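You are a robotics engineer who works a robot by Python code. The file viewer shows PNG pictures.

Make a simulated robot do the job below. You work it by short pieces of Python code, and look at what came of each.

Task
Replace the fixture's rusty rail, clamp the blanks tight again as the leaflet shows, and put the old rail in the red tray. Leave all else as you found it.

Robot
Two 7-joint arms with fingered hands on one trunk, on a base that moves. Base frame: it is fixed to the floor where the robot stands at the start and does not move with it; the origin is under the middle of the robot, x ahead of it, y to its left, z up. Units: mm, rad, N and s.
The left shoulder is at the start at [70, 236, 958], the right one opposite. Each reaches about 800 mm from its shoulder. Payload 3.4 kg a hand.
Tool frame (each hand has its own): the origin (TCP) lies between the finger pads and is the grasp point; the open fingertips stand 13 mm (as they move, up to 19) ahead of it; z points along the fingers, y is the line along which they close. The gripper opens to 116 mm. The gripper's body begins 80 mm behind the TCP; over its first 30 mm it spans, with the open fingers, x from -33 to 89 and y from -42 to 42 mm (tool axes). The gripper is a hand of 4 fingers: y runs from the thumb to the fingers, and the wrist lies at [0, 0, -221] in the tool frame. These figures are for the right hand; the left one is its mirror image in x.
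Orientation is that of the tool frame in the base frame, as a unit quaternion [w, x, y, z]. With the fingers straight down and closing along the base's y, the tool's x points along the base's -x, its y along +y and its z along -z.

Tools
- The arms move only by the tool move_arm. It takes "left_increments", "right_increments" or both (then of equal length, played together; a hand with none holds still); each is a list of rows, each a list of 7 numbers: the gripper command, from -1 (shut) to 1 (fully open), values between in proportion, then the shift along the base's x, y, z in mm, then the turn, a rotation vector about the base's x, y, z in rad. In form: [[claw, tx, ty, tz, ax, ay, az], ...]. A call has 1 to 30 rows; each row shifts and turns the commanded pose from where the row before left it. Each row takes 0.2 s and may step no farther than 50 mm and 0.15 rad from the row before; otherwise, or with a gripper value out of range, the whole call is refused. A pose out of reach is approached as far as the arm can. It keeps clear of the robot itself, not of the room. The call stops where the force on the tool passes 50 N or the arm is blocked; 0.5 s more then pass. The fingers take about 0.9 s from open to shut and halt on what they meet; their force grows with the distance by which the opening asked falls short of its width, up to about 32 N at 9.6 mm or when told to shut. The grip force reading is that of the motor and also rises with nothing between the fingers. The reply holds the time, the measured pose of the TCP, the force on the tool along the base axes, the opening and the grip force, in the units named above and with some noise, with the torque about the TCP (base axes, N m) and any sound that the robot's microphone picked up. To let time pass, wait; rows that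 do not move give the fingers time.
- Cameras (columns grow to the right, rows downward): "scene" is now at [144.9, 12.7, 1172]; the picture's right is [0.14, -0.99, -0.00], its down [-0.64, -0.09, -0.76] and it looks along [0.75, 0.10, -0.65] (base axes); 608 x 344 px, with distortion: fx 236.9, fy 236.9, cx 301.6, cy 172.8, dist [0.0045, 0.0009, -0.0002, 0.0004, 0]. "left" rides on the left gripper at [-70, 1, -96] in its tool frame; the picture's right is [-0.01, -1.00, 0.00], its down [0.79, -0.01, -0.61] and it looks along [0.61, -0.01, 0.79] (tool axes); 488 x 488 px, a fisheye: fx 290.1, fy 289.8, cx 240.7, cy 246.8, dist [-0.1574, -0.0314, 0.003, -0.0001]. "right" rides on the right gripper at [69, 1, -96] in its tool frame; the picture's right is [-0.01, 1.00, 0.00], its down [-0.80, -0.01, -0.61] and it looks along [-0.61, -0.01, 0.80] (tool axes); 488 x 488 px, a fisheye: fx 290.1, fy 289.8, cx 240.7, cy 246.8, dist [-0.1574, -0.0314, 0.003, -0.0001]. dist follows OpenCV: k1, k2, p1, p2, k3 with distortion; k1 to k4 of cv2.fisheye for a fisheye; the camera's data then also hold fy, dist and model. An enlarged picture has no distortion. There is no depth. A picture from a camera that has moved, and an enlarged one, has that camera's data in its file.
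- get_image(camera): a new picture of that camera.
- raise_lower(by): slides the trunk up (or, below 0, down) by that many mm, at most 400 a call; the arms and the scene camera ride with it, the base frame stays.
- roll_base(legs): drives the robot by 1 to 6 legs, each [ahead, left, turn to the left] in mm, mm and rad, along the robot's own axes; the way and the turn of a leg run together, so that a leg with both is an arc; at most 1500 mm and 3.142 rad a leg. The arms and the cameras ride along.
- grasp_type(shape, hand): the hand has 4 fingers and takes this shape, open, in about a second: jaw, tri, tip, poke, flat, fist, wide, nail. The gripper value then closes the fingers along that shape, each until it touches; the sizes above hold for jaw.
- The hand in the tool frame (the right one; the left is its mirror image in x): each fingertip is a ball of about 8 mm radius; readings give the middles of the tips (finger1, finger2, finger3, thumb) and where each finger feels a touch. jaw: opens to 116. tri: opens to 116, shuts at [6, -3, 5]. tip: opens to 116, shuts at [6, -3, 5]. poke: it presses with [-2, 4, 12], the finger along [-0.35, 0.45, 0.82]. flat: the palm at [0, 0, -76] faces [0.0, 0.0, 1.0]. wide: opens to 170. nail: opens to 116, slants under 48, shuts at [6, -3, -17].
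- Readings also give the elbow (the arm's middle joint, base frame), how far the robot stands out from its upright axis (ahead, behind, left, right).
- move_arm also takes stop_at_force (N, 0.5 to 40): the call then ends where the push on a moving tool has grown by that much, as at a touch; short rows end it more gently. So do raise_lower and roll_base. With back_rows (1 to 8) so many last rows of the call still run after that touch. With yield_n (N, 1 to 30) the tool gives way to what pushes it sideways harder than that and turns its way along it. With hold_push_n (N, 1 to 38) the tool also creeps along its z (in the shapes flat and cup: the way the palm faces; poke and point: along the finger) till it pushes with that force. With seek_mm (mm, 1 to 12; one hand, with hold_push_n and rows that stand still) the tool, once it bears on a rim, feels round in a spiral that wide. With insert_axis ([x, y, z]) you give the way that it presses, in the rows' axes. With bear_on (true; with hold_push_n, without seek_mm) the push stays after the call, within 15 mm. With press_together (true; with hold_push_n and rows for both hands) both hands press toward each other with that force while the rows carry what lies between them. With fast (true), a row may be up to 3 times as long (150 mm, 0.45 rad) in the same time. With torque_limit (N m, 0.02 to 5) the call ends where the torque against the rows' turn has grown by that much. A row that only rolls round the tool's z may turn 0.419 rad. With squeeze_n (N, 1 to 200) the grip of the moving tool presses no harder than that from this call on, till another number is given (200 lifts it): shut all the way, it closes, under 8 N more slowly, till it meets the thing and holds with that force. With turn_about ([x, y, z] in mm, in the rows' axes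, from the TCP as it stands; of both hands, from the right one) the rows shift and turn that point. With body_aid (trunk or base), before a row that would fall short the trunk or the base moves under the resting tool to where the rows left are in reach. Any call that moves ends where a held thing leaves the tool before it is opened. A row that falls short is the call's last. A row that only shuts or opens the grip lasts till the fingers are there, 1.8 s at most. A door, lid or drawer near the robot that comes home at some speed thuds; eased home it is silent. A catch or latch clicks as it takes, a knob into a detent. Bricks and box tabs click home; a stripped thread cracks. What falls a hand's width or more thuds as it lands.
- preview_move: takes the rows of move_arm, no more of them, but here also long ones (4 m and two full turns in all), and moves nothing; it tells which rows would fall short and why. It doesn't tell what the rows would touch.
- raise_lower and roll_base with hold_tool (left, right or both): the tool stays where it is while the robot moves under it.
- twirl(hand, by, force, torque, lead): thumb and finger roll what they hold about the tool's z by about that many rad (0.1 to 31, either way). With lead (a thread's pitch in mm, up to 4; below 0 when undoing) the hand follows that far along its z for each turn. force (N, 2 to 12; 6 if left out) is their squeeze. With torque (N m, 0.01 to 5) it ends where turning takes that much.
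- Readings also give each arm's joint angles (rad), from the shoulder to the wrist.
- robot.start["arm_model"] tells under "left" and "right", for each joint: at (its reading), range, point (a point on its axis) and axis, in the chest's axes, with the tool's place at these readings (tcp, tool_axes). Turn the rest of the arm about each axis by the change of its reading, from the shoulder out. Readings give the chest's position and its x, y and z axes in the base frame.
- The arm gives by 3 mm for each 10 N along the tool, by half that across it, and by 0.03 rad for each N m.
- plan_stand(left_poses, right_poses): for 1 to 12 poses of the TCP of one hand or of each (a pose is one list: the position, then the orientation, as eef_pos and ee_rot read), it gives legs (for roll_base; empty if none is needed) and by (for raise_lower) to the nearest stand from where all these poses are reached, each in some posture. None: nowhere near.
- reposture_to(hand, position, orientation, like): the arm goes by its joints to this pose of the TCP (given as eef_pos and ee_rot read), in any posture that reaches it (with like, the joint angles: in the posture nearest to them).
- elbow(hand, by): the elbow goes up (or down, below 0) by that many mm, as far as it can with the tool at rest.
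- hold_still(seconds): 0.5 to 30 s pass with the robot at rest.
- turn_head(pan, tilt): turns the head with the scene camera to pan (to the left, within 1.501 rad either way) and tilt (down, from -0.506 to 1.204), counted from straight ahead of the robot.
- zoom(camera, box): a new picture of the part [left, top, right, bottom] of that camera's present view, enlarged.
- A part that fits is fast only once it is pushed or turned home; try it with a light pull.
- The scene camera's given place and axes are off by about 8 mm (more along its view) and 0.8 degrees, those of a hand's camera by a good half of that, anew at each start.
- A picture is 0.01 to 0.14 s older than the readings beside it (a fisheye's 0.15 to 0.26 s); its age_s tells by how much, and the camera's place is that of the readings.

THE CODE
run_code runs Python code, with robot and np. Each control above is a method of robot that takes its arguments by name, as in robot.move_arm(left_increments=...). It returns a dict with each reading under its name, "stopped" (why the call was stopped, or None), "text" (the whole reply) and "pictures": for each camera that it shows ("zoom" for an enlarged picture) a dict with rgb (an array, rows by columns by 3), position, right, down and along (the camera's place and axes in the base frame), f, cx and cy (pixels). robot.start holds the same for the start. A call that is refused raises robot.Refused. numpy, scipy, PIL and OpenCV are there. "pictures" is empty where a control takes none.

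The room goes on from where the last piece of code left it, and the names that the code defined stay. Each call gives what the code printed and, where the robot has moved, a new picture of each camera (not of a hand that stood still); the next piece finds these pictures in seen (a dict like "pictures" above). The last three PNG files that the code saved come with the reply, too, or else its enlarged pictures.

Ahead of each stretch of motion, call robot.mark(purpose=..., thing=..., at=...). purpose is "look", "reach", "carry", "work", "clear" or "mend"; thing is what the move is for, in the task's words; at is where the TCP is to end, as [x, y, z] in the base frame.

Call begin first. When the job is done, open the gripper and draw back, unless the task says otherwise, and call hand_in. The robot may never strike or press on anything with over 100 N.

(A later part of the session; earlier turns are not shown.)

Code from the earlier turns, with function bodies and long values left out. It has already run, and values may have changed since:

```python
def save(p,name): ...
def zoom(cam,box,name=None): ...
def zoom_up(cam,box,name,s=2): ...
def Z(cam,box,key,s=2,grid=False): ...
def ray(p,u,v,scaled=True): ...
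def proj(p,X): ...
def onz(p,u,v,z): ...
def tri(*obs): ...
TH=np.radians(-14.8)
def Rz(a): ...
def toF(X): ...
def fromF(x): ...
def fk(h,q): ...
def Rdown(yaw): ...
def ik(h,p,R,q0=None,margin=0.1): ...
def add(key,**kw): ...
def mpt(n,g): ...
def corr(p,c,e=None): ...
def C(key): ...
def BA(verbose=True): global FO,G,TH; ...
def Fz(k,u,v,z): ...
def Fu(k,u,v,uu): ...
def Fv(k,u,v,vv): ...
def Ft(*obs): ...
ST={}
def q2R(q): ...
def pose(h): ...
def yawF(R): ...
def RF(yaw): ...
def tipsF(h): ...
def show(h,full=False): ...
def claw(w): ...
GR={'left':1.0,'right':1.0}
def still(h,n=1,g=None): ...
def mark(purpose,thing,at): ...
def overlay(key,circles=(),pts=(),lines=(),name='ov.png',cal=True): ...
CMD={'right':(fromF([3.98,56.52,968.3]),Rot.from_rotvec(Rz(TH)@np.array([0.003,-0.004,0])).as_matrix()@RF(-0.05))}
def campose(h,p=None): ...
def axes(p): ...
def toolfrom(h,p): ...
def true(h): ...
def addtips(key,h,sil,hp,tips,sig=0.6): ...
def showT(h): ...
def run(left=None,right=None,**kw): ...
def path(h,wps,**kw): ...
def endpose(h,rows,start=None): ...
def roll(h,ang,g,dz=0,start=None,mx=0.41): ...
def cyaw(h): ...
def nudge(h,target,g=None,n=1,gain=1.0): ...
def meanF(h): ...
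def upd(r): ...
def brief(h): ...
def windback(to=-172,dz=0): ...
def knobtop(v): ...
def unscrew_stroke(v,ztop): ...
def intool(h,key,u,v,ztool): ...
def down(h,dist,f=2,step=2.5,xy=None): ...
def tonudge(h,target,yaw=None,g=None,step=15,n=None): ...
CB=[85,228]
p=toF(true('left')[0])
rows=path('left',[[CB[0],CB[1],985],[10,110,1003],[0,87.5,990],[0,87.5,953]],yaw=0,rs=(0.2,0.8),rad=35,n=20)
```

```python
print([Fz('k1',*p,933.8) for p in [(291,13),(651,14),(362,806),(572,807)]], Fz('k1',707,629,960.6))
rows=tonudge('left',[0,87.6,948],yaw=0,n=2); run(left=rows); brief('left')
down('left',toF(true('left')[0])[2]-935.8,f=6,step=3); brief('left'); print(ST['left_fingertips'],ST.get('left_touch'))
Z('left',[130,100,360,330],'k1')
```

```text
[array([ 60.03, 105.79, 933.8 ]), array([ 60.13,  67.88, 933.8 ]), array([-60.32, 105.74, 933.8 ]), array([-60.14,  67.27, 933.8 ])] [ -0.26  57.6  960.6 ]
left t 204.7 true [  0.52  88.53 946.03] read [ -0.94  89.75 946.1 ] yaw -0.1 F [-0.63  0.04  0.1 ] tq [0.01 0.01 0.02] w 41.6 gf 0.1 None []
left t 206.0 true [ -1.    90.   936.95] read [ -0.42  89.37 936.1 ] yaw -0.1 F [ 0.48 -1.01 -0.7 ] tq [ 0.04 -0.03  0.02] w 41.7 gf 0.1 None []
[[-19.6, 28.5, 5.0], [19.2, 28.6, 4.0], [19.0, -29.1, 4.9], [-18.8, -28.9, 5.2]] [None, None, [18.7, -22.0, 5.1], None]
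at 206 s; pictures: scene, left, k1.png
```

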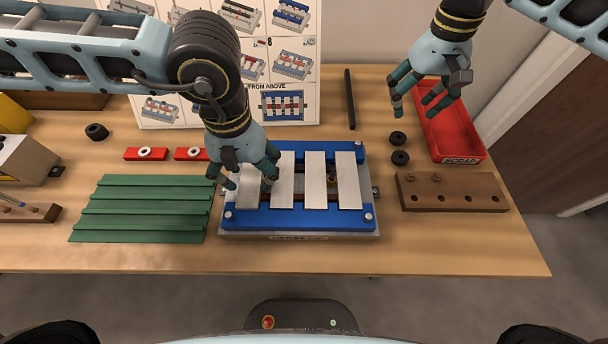

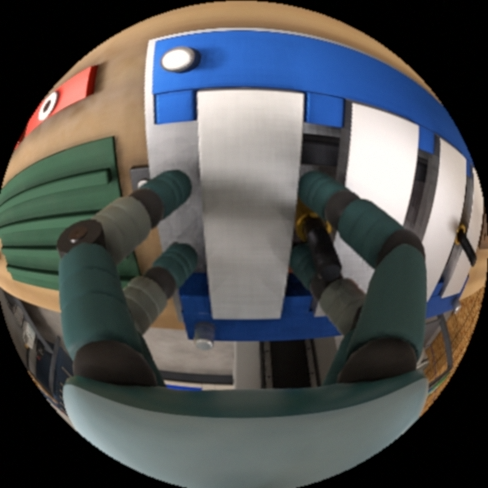

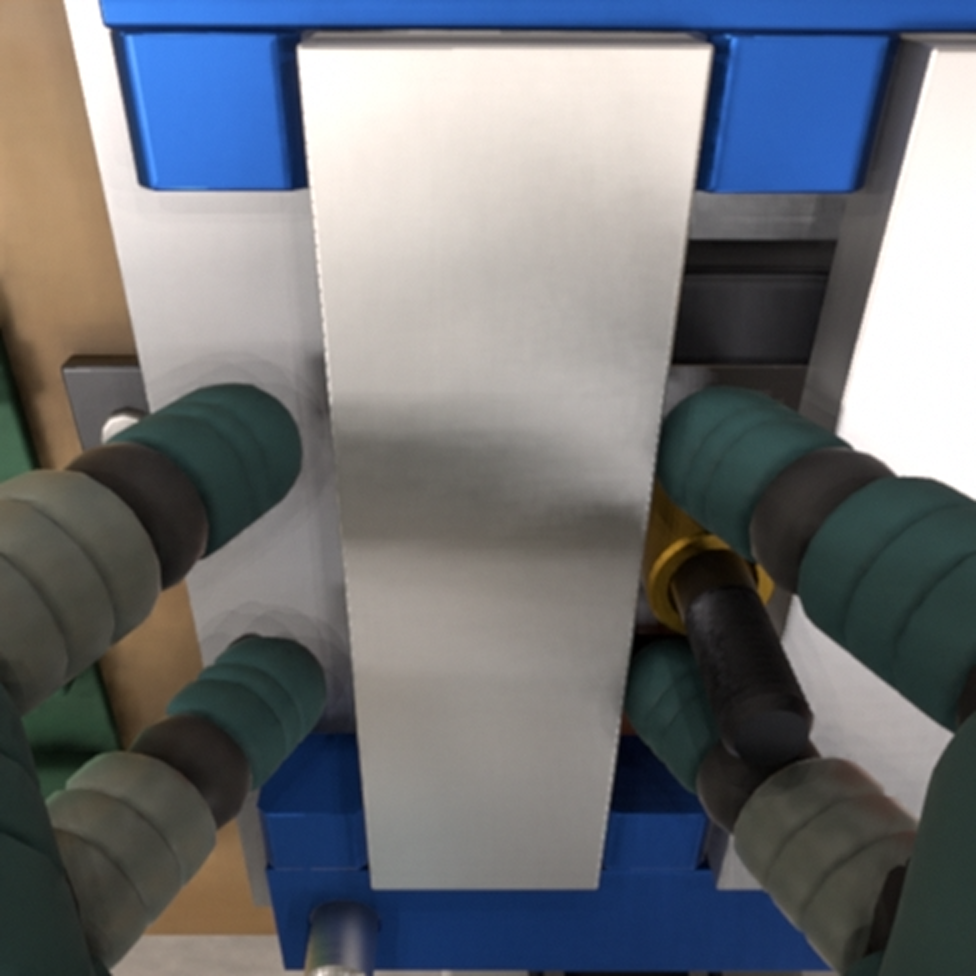

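```python
def dF(d): return list(map(float,Rz(TH)@np.array(d,float)))
run(left=[[GR['left'],*dF([0.5,-2.2,-1.2]),0,0,0]]+still('left',2,-1),squeeze_n=16); brief('left'); print(ST['left_fingertips'],ST.get('left_touch'))
GP={1:toF(true('left')[0])}
MAT={1:383,2:323,3:263,4:203}; MU=-34.5
mark('carry','blank 1',[MU,MAT[1],901])
run(left=[[-1,0,0,3,0,0,0]]*2+[[-1,0,0,5,0,0,0]]*2,stop_at_force=12); brief('left')
Z('left',[130,70,360,340],'k3')
```

```text
left t 207.2 true [ -0.14  86.73 934.22] read [  0.27  87.59 933.9 ] yaw -0.2 F [-0.18 -0.43  0.36] tq [-0.01  0.05  0.  ] w 32.9 gf 16.0 None []
[[-19.3, 24.8, 5.3], [18.8, 25.4, 5.0], [18.9, -23.4, 4.3], [-19.5, -23.3, 4.0]] [[-19.2, 20.3, 4.7], [19.4, 20.1, 4.2], [19.5, -19.7, 4.5], [-19.4, -17.9, 4.0]]
left t 208.5 true [ -0.31  86.63 951.02] read [  0.27  87.59 949.7 ] yaw -0.2 F [-0.58 -0.16 -1.8 ] tq [ 0.01 -0.02 -0.03] w 33.1 gf 16.4 None []
at 208 s; pictures: scene, left, k3.png
```

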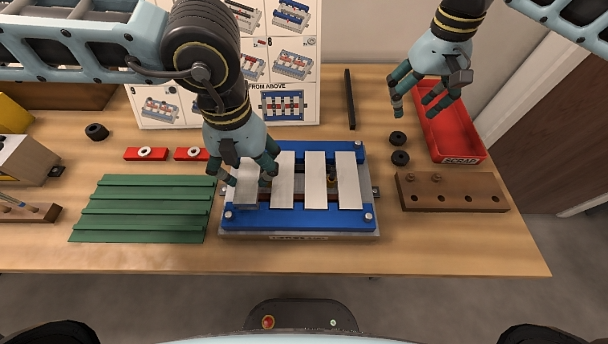

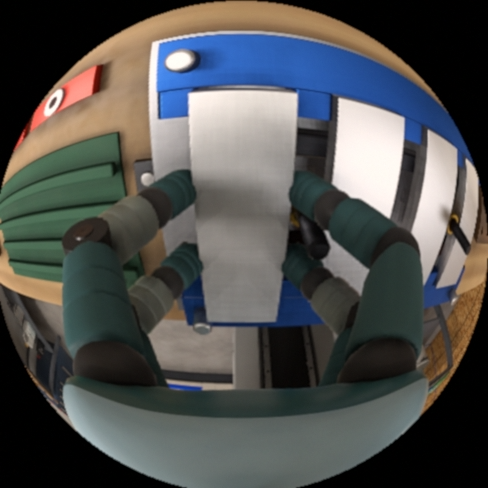

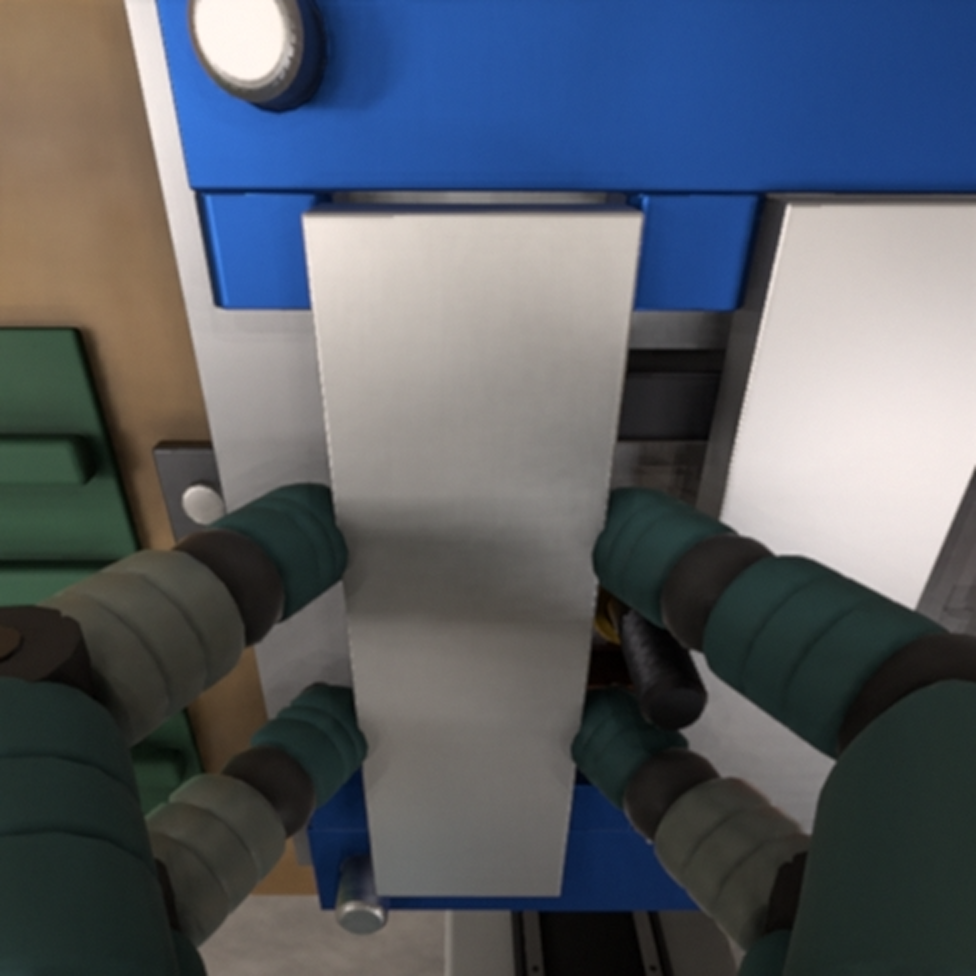

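```python
print('rib tri',Ft(('c1',1017,476),('b2',538,477)),Ft(('c1',108,463),('b2',889,476)),Ft(('c1',1097,162),('k3',72,437)))
print('ribs',[Fz('c1',*p,889)[0] for p in [(700,158),(700,184),(700,255),(700,283),(600,357),(600,387),(600,469),(600,502)]])
print([Fz('k3',*p,889) for p in [(40,437),(40,482)]],[Fz('i1',*p,889) for p in [(352,200),(405,200),(459,200),(514,200)]])
```

```text
rib tri (array([-75.63, 173.78, 889.89]), [0.9, 0.9]) (array([-75.85, 399.4 , 891.75]), [0.6, 0.6]) (array([ 14.35, 172.15, 889.41]), [0.2, 0.2])
ribs [14.562556526258106, 6.3015161653110034, -15.487018277442727, -23.783086575557324, -45.26123714323216, -53.53724988392828, -75.3289079937042, -83.77207633717225]
[array([ 14.22, 178.99, 889.  ]), array([  4.31, 182.36, 889.  ])] [array([-79.4 , 174.49, 889.  ]), array([-50.11, 174.62, 889.  ]), array([-20.3 , 174.75, 889.  ]), array([ 10.02, 174.89, 889.  ])]
at 208 s; pictures: none, as the robot has not moved
```

```python
MU=-20.0; MP={}
mark('carry','blank 1',[MU,MAT[1],900])
rows=path('left',[[0,90,985],[MU,MAT[1]-10,975],[MU,MAT[1],910]],rad=40,step=42)
print(len(rows),robot.preview_move(left_increments=rows)['text'])
run(left=rows); brief('left')
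down('left',16,f=2.5,xy=(MU,MAT[1])); brief('left'); print(ST['left_fingertips'],ST.get('left_touch'))
Z('left',[130,70,360,340],'k4')
```

```text
14 every row is in reach
left fingertips at the last pose, as now bent (base frame): [[750.0, 418.0, 904.0], [713.0, 428.0, 905.0], [700.0, 381.0, 905.0], [737.0, 372.0, 905.0]]
left t 211.7 true [-21.04 383.99 910.48] read [-22.05 382.46 909.8 ] yaw -0.1 F [ 0.08 -0.29 -0.9 ] tq [0.02 0.01 0.02] w 32.8 gf 16.1 None []
left t 213.1 true [-18.64 381.93 904.41] read [-20.43 381.45 905.4 ] yaw -0.1 F [-0.    1.55  0.  ] tq [0.05 0.01 0.  ] w 32.8 gf 16.5 stopped in row 5 (left hand): the force on the tool changed by as much as was asked; the commanded pose now lies on the row's line, as far along as the tool got []
[[-19.3, 24.8, 5.3], [18.8, 25.4, 5.0], [18.9, -23.4, 4.3], [-19.5, -23.3, 4.0]] [[-19.1, 19.7, 4.9], [20.2, 20.7, 5.4], [18.5, -18.0, 3.7], [-18.6, -18.3, 3.6]]
at 213 s; pictures: scene, left, k4.png
```

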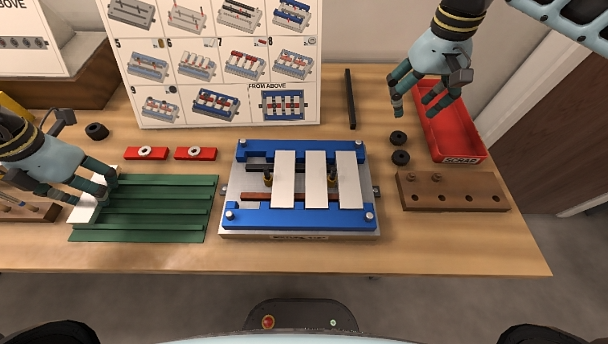

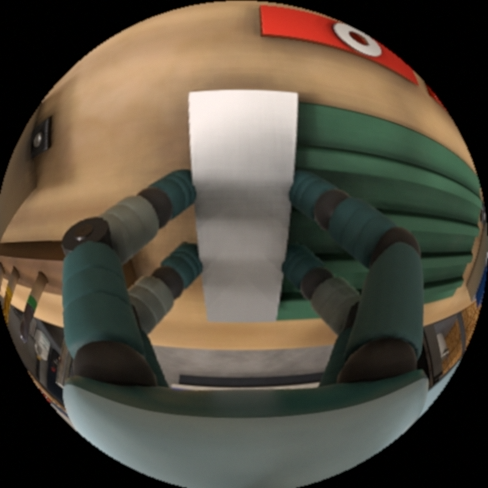

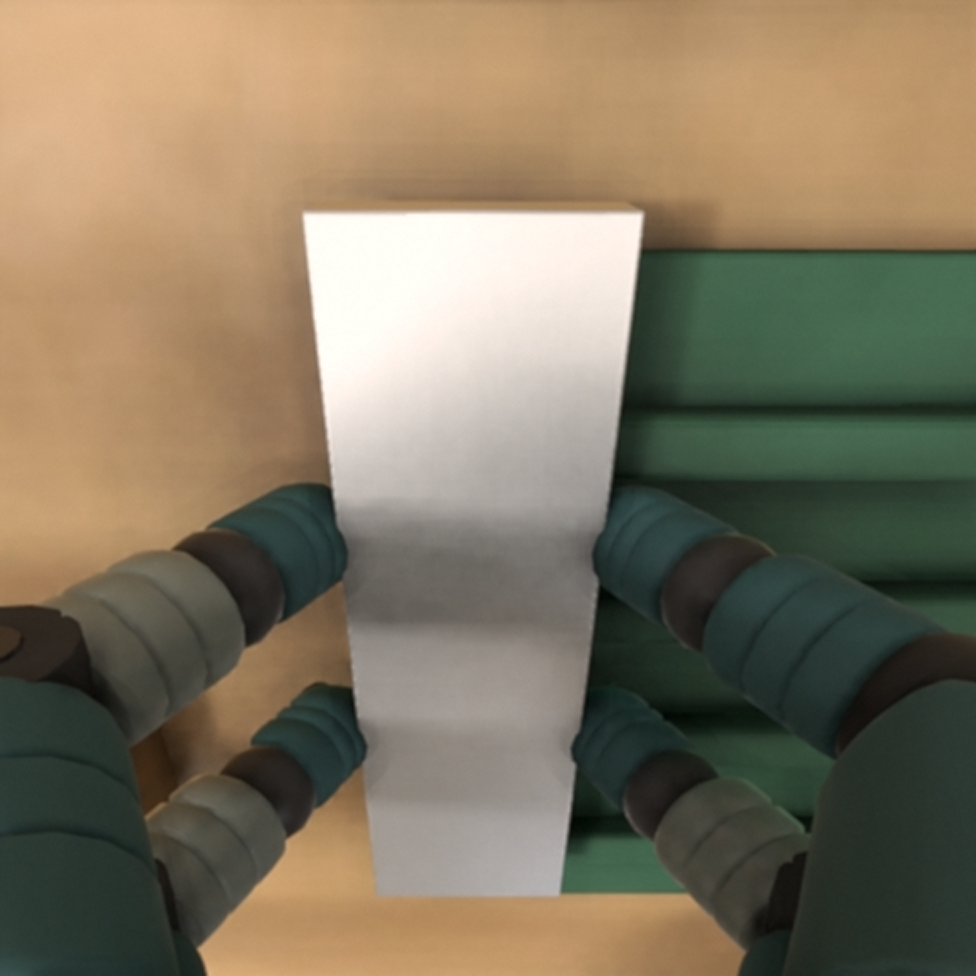

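```python
print(Fz('k4',178,790,897),Fz('k4',160,735,897))
print('rib',Fz('k4',800,412,889.5),Fz('k4',800,479,889.5))
Z('scene',[0,150,140,250],'k5'); Z('left',[0,190,200,350],'k6')
Z('right',[330,60,488,230],'k7')
```

```text
[-55.34 440.05 897.  ] [-41.18 440.15 897.  ]
rib [ 15.23 334.32 889.5 ] [  5.03 331.51 889.5 ]
at 213 s; pictures: k5.png, k6.png, k7.png
```

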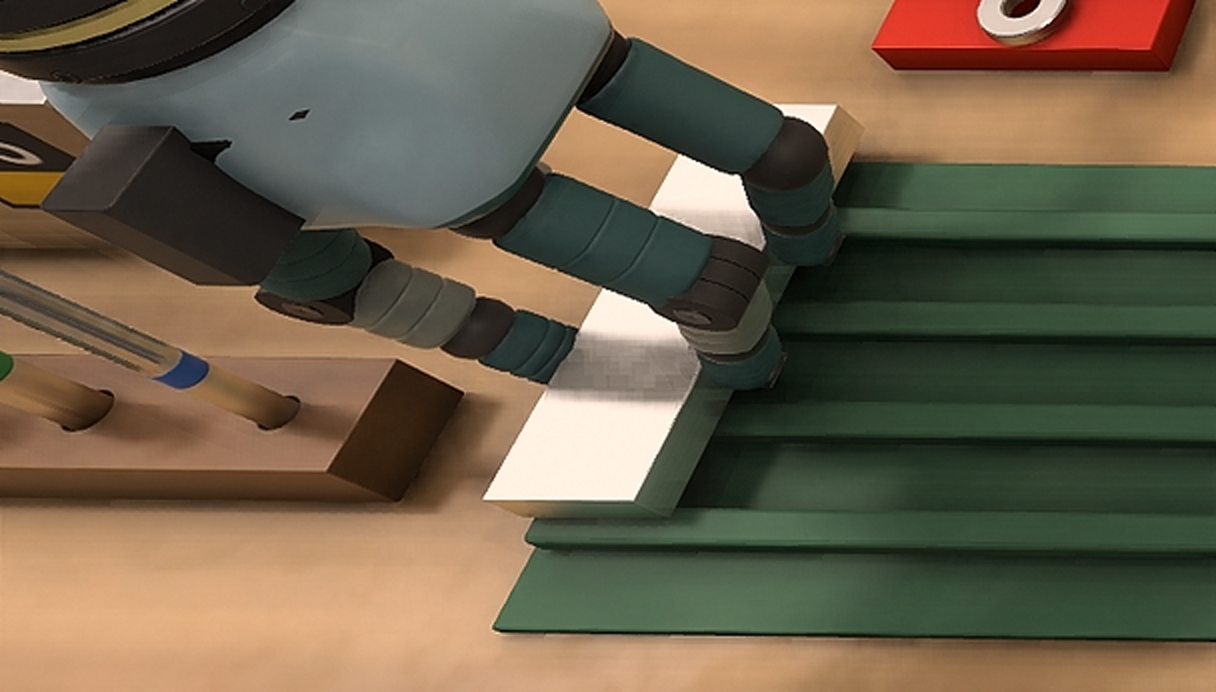

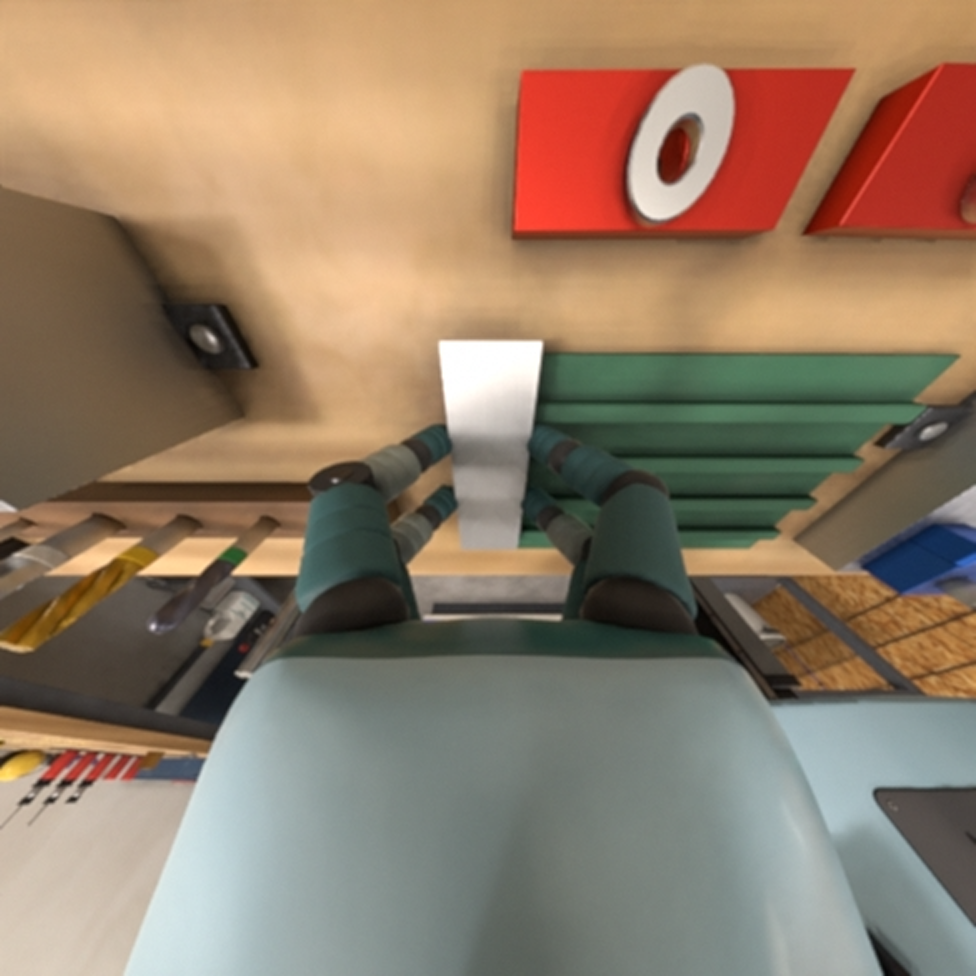

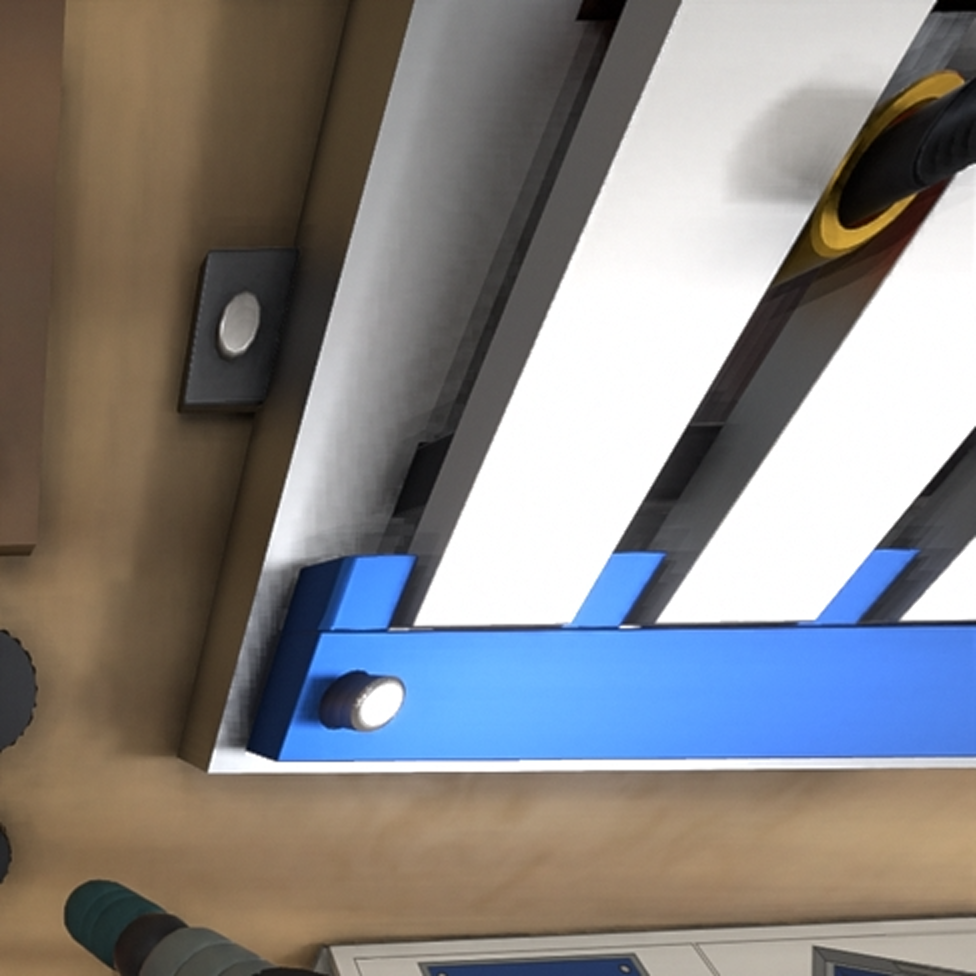

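```python
rm=Fz('k5',277,410,897); print('reamer',rm, Fv('k6',243,672,rm[1]), 'knuckle',Fu('k5',258,297,-37.6),Fu('k6',308,487,0.4))
print('blank bottom',Fu('k5',672,517,-78.6),Fu('k5',635,501,-78.6))
```

```text
reamer [-52.47 475.89 897.  ] [-58.31 475.89 976.14] knuckle [-37.6  456.22 932.6 ] [  0.4  447.26 938.64]
blank bottom [-78.6  362.78 892.48] [-78.6  363.74 903.75]
at 213 s; pictures: none, as the robot has not moved
```

```python
run(left=[[-1,*dF([-1.2,0,0]),0,0,0],[-1,*dF([-0.8,0,-1.5]),0,0,0]]+[[-1,0,0,-1.5,0,0,0]]*4,stop_at_force=6); brief('left'); print(ST['left_fingertips'],ST.get('left_touch'))
Z('scene',[40,160,141,245],'k5'); Z('left',[130,70,360,340],'k4')
```

```text
left t 214.5 true [-20.26 382.28 904.02] read [-21.78 382.23 905.2 ] yaw -0.1 F [ 0.94 -0.78  0.3 ] tq [0.01 0.01 0.01] w 32.8 gf 16.4 stopped in row 5 (left hand): the force on the tool changed by as much as was asked; the commanded pose now lies on the row's line, as far along as the tool got []
[[-18.8, 25.1, 3.5], [18.8, 25.4, 5.0], [18.9, -23.4, 4.3], [-19.5, -23.3, 4.0]] [[-18.5, 19.9, 5.1], [18.9, 20.3, 3.4], [18.9, -18.4, 3.9], [-19.0, -18.0, 3.8]]
at 214 s; pictures: scene, k5.png, k4.png
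```

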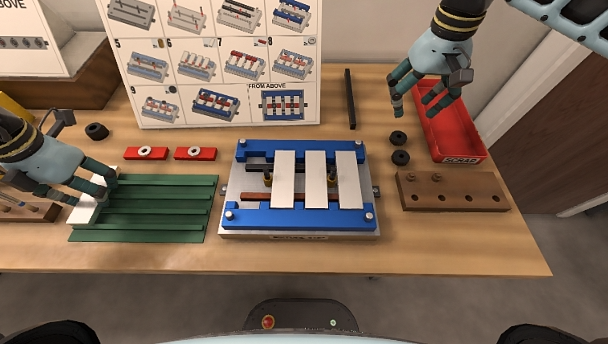

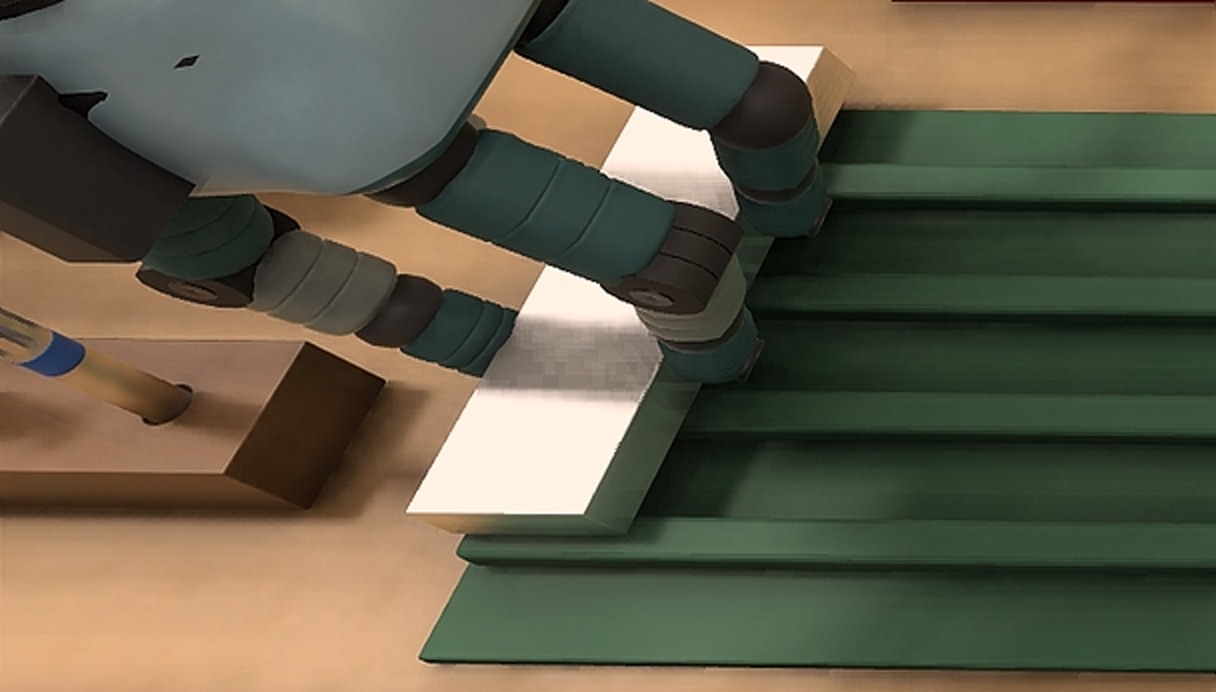

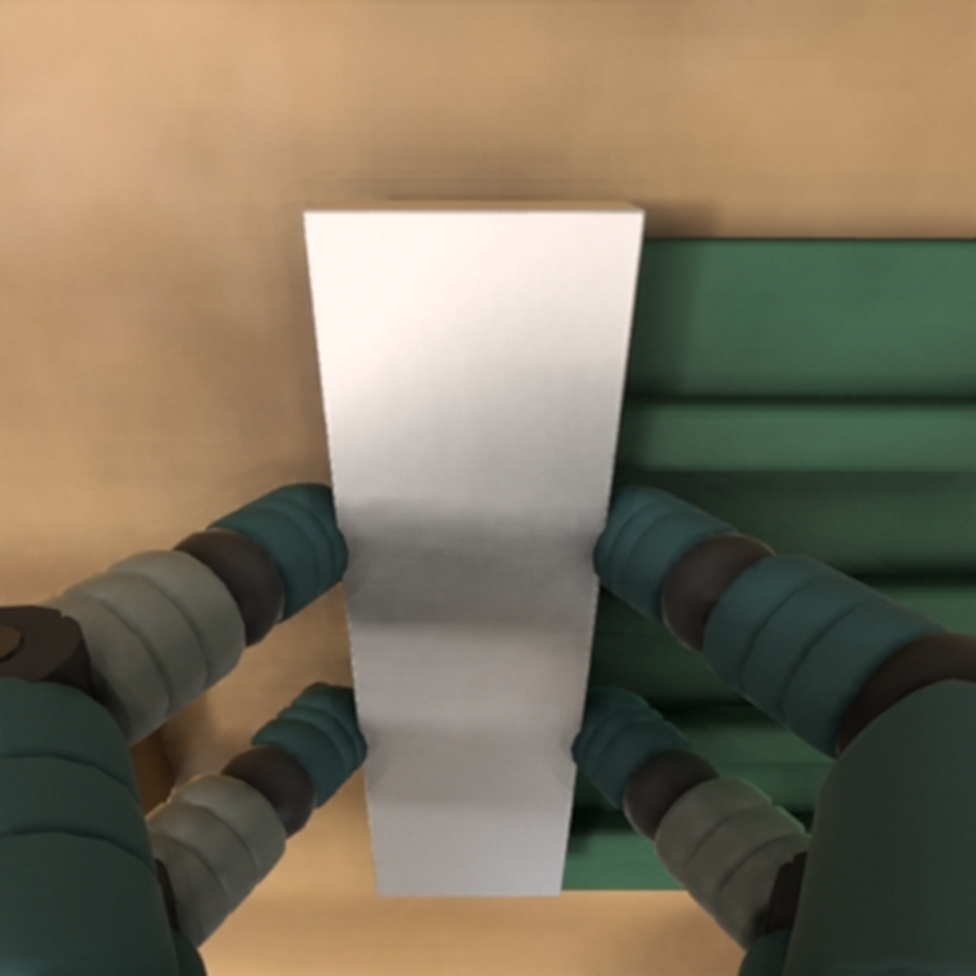

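```python
MP[1]=toF(true('left')[0])
BV={1:87,2:29,3:-29,4:-87}
def goto_blank(i,side):
    p=toF(CMD['left'][0])
    mark('clear','blank %d'%(i-1),[p[0],p[1],940])
    run(left=still('left',1,claw(42)))
    mark('reach','blank %d'%i,[0,BV[i],935])
    rows=path('left',[[p[0],p[1],985],[0,BV[i]+15,1000],[0,BV[i]+side*0.4,985],[0,BV[i]+side*0.4,952]],yaw=0,rad=35,step=48)
    run(left=rows); brief('left')
def lower_to(h,target,f=6,step=3.5,gain=0.7):
    p=toF(true(h)[0]); d=np.array(target,float)-p; n=max(2,int(np.ceil(abs(d[2])/step)))
    rows=[[GR[h],*dF([d[0]*gain*(k==0),d[1]*gain*(k==0),d[2]/n]),0,0,0] for k in range(n)]
    run(**{h:rows},stop_at_force=f); brief(h)
goto_blank(2,1)
lower_to('left',[0,BV[2]+0.4,935]); print(ST.get('left_touch'))
Z('left',[130,70,360,340],'k4')
```

```text
left t 219.8 true [ -0.56  29.08 949.84] read [ -0.83  29.5  950.3 ] yaw -0.1 F [ 0.03 -0.51  0.6 ] tq [ 0.01 -0.01  0.04] w 43.2 gf 0.0 None []
left t 221.3 true [ -0.94  28.32 935.96] read [  0.07  29.22 934.7 ] yaw -0.1 F [0.7  1.64 0.  ] tq [-0.01 -0.    0.01] w 43.2 gf 0.0 None []
[None, None, [19.6, -38.9, 0.0], [-18.5, -39.5, 0.3]]
at 221 s; pictures: scene, left, k4.png
```

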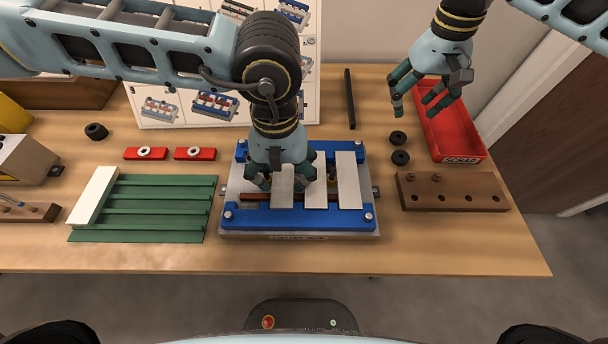

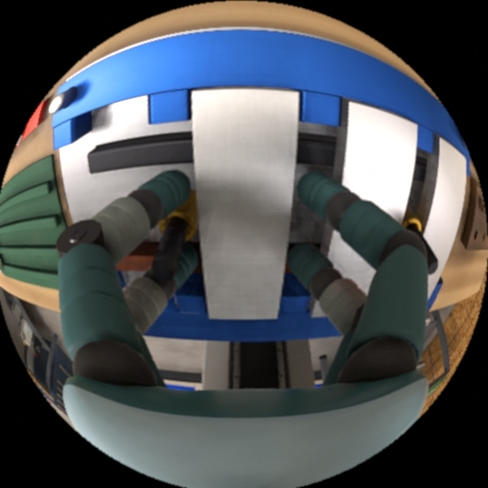

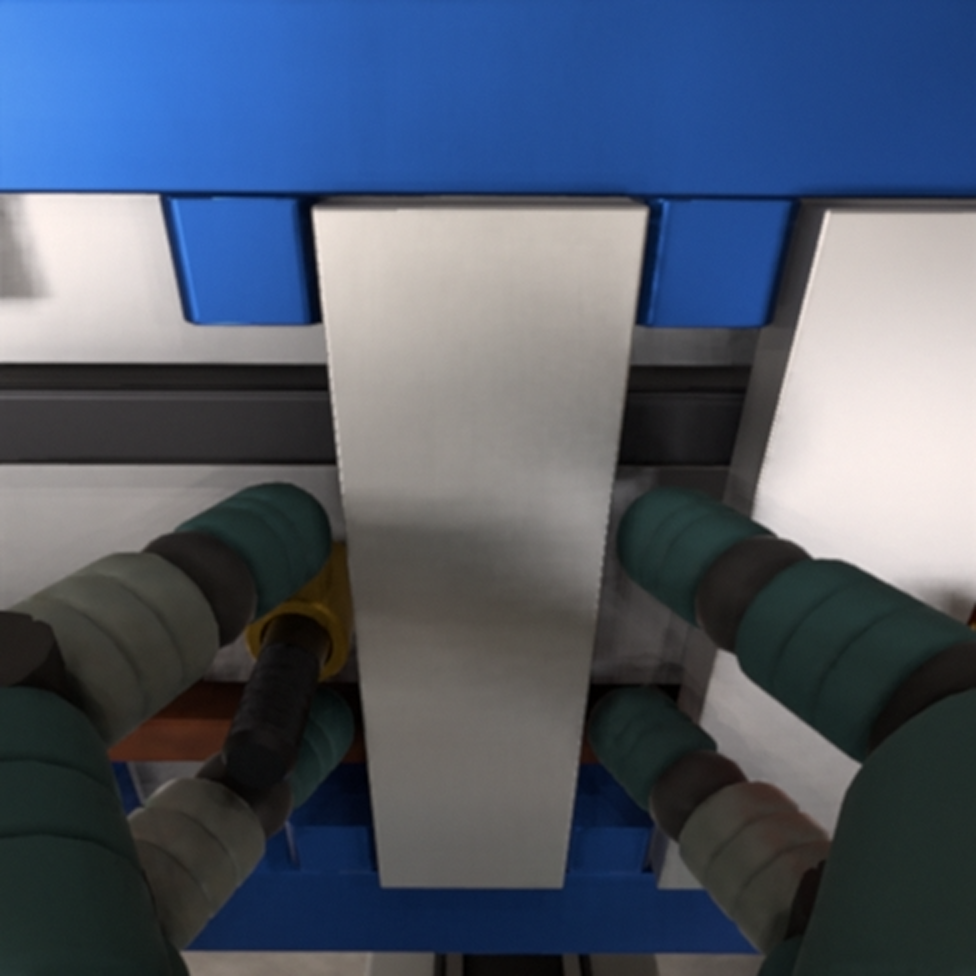

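```python
def take_blank(i):
    p=toF(true('left')[0]); d=np.clip(np.array([0,BV[i],934.8])-p,-1.5,1.5)*0.7
    run(left=[[claw(38),*dF(d),0,0,0]]+still('left',2,-1),squeeze_n=16); brief('left'); print(ST.get('left_touch'))
    GP[i]=toF(true('left')[0])
    assert 30<ST['left_grip_width']<38
    mark('carry','blank %d'%i,[MU,MAT[i],GP[i][2]-30.1])
    run(left=[[-1,0,0,3,0,0,0]]*2+[[-1,0,0,5,0,0,0]]*2,stop_at_force=12); brief('left')
    assert ST['stopped'] is None
    zt=GP[i][2]-30.1
    rows=path('left',[[0,BV[i],995],[MU,MAT[i]-10,985],[MU,MAT[i],zt+7]],rad=30,step=42)
    run(left=rows); brief('left')
    down('left',13,f=2.5,xy=(MU,MAT[i])); brief('left'); MP[i]=toF(true('left')[0])
    assert abs(MP[i][2]-zt)<2.5
take_blank(2)
Z('left',[130,70,360,340],'k4')
goto_blank(3,1); lower_to('left',[0,BV[3]+0.8,935]); print(ST.get('left_touch'))
Z('left',[130,70,360,340],'k5')
```

```text
left t 222.1 true [  0.34  28.32 934.97] read [  0.12  29.44 934.6 ] yaw -0.0 F [ 0.02 -0.64  0.23] tq [-0.03  0.01  0.05] w 36.9 gf 15.7 None []
[[-18.9, 18.9, 4.3], [18.6, 18.8, 3.9], [18.9, -19.5, 4.1], [-18.3, -18.5, 3.2]]
left t 223.5 true [ -0.27  30.01 951.65] read [  0.45  30.15 951.4 ] yaw -0.2 F [-0.13 -0.66 -0.9 ] tq [ 0.06 -0.02 -0.02] w 36.9 gf 15.8 None []
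left t 227.5 true [-18.68 322.1  909.  ] read [-19.95 321.71 908.7 ] yaw -0.1 F [ 0.06 -0.61 -1.6 ] tq [-0.01 -0.04  0.01] w 36.9 gf 16.2 None []
left t 229.1 true [-20.61 322.35 905.22] read [-21.21 322.93 903.9 ] yaw -0.2 F [-0.3   0.33 -0.7 ] tq [ 0.01  0.02 -0.01] w 36.9 gf 16.3 stopped in row 5 (left hand): the force on the tool changed by as much as was asked; the commanded pose now lies on the row's line, as far along as the tool got []
left t 234.0 true [ -0.96 -27.52 950.72] read [ -1.77 -29.18 951.2 ] yaw -0.2 F [-0.78  0.2   0.2 ] tq [ 0.04 -0.03  0.01] w 41.3 gf 0.0 None []
left t 235.4 true [  1.02 -27.93 937.49] read [  0.89 -28.67 936.7 ] yaw -0.3 F [ 0.68  0.18 -0.3 ] tq [ 0.03 -0.    0.04] w 41.3 gf 0.0 None []
None
at 235 s; pictures: scene, left, k4.png, k5.png
```

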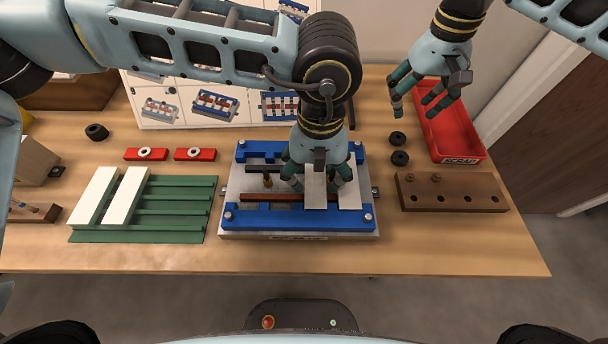

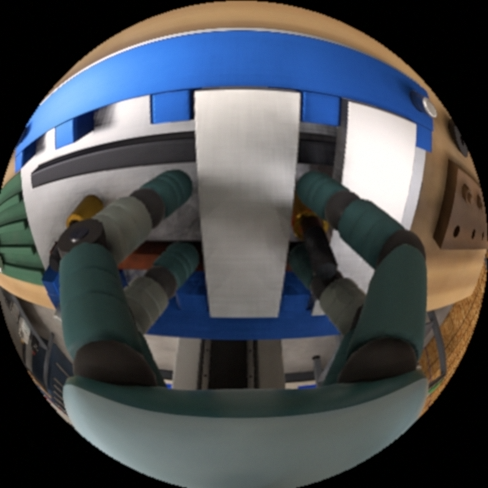

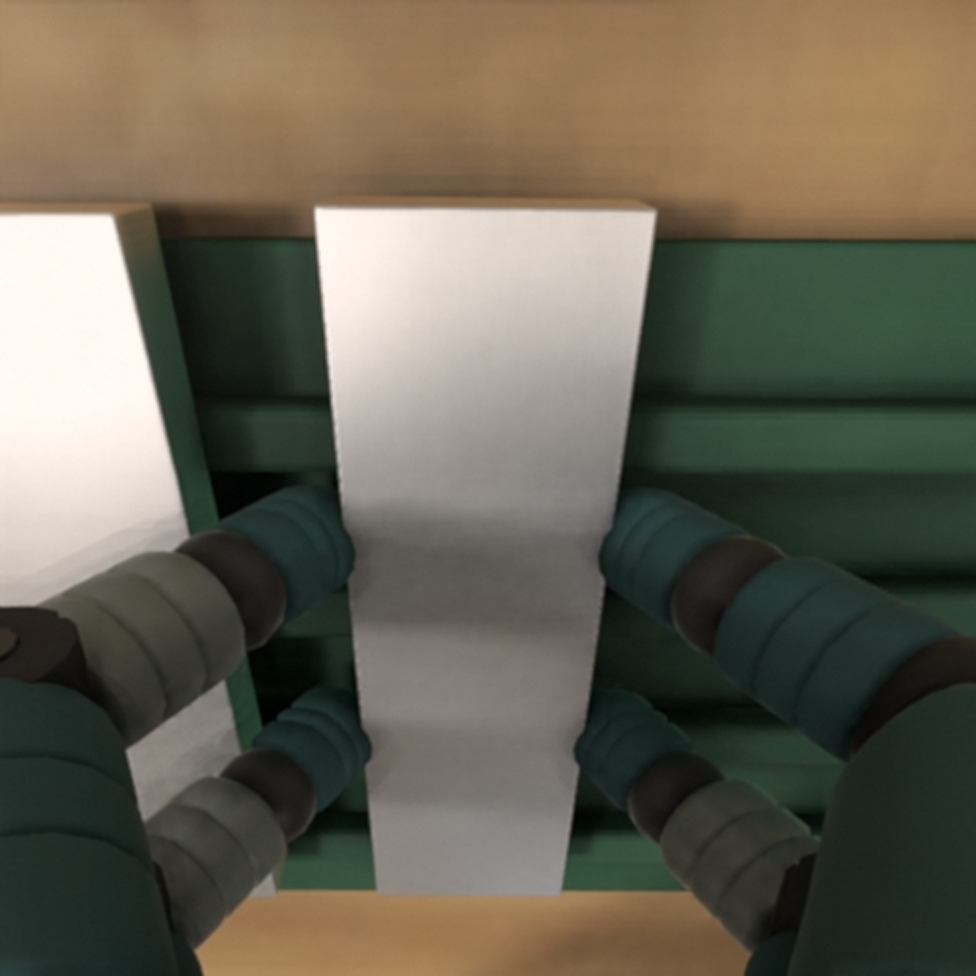

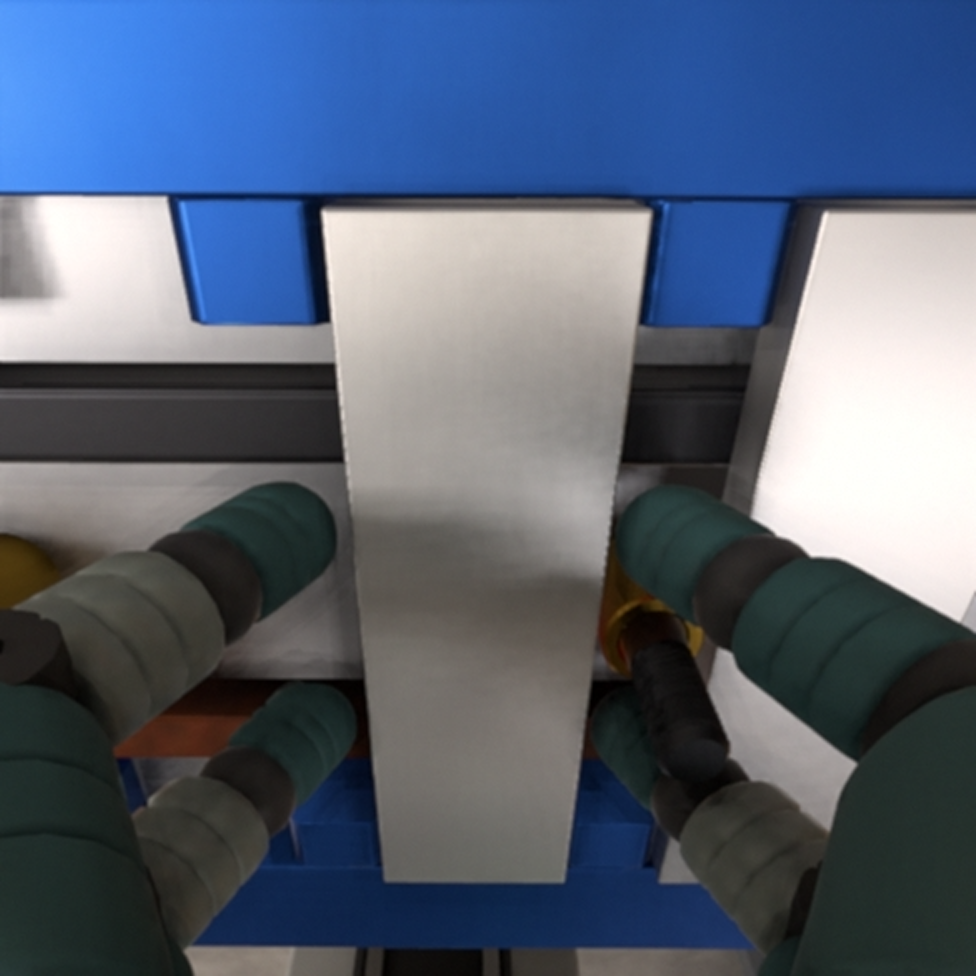

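```python
take_blank(3)
goto_blank(4,1); lower_to('left',[0,BV[4],935]); print(ST.get('left_touch'))
Z('left',[130,70,360,340],'k5')
take_blank(4)
Z('scene',[205,133,395,247],'l2')
```

```text
left t 236.5 true [ -0.24 -28.36 934.76] read [ -0.57 -29.78 934.5 ] yaw -0.2 F [ 0.32  0.2  -0.11] tq [ 0.02  0.01 -0.02] w 35.3 gf 16.2 None []
[[-18.1, 19.1, 4.5], [19.8, 19.5, 3.9], [19.6, -19.3, 4.0], [-19.4, -18.7, 3.7]]
left t 237.9 true [ -0.79 -30.21 950.81] read [ -1.72 -29.37 951.7 ] yaw -0.2 F [ 0.   0.  -0.9] tq [0.01 0.02 0.  ] w 35.3 gf 16.3 None []
left t 241.9 true [-20.49 264.15 912.86] read [-21.17 263.69 912.  ] yaw -0.1 F [-0.5  -0.45 -1.4 ] tq [-0.01 -0.01  0.01] w 35.3 gf 16.2 None []
left t 243.4 true [-19.71 263.04 905.91] read [-19.15 262.37 904.3 ] yaw -0.1 F [ 0.11  0.34 -1.6 ] tq [ 0.01 -0.01  0.01] w 35.3 gf 15.8 stopped in row 5 (left hand): the force on the tool changed by as much as was asked; the commanded pose now lies on the row's line, as far along as the tool got []
left t 248.8 true [ -0.97 -87.46 953.98] read [ -0.48 -86.52 954.  ] yaw -0.2 F [-0.32 -1.12  0.6 ] tq [ 0.03 -0.01  0.01] w 42.3 gf 0.1 None []
left t 250.4 true [  0.7  -87.   934.95] read [ -0.54 -85.92 934.9 ] yaw -0.1 F [-0.26 -0.59 -0.3 ] tq [-0.02 -0.01  0.  ] w 42.3 gf 0.2 None []
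None
left t 251.6 true [  0.84 -86.37 934.67] read [ -1.07 -86.27 933.6 ] yaw -0.1 F [ 0.65 -1.92  0.01] tq [-0.01  0.03  0.  ] w 35.7 gf 15.6 None []
[[-18.9, 19.1, 3.8], [19.2, 19.3, 3.2], [19.3, -19.4, 3.9], [-18.5, -18.8, 4.2]]
left t 253.0 true [ -1.65 -86.37 948.01] read [ -0.78 -86.19 949.5 ] yaw -0.2 F [-0.39  0.31 -1.5 ] tq [-0.05 -0.    0.05] w 35.9 gf 15.8 None []
left t 257.0 true [-21.32 203.64 912.41] read [-21.48 203.84 912.3 ] yaw -0.2 F [ 1.11  0.09 -1.4 ] tq [-0.03  0.02  0.01] w 35.9 gf 15.4 None []
left t 258.7 true [-20.23 201.31 903.53] read [-18.43 201.76 904.7 ] yaw -0.1 F [ 0.24  0.27 -1.  ] tq [-0.01  0.01  0.01] w 35.9 gf 16.1 stopped in row 6 (left hand): the force on the tool changed by as much as was asked; the commanded pose now lies on the row's line, as far along as the tool got []
at 259 s; pictures: scene, left, k5.png, l2.png
```

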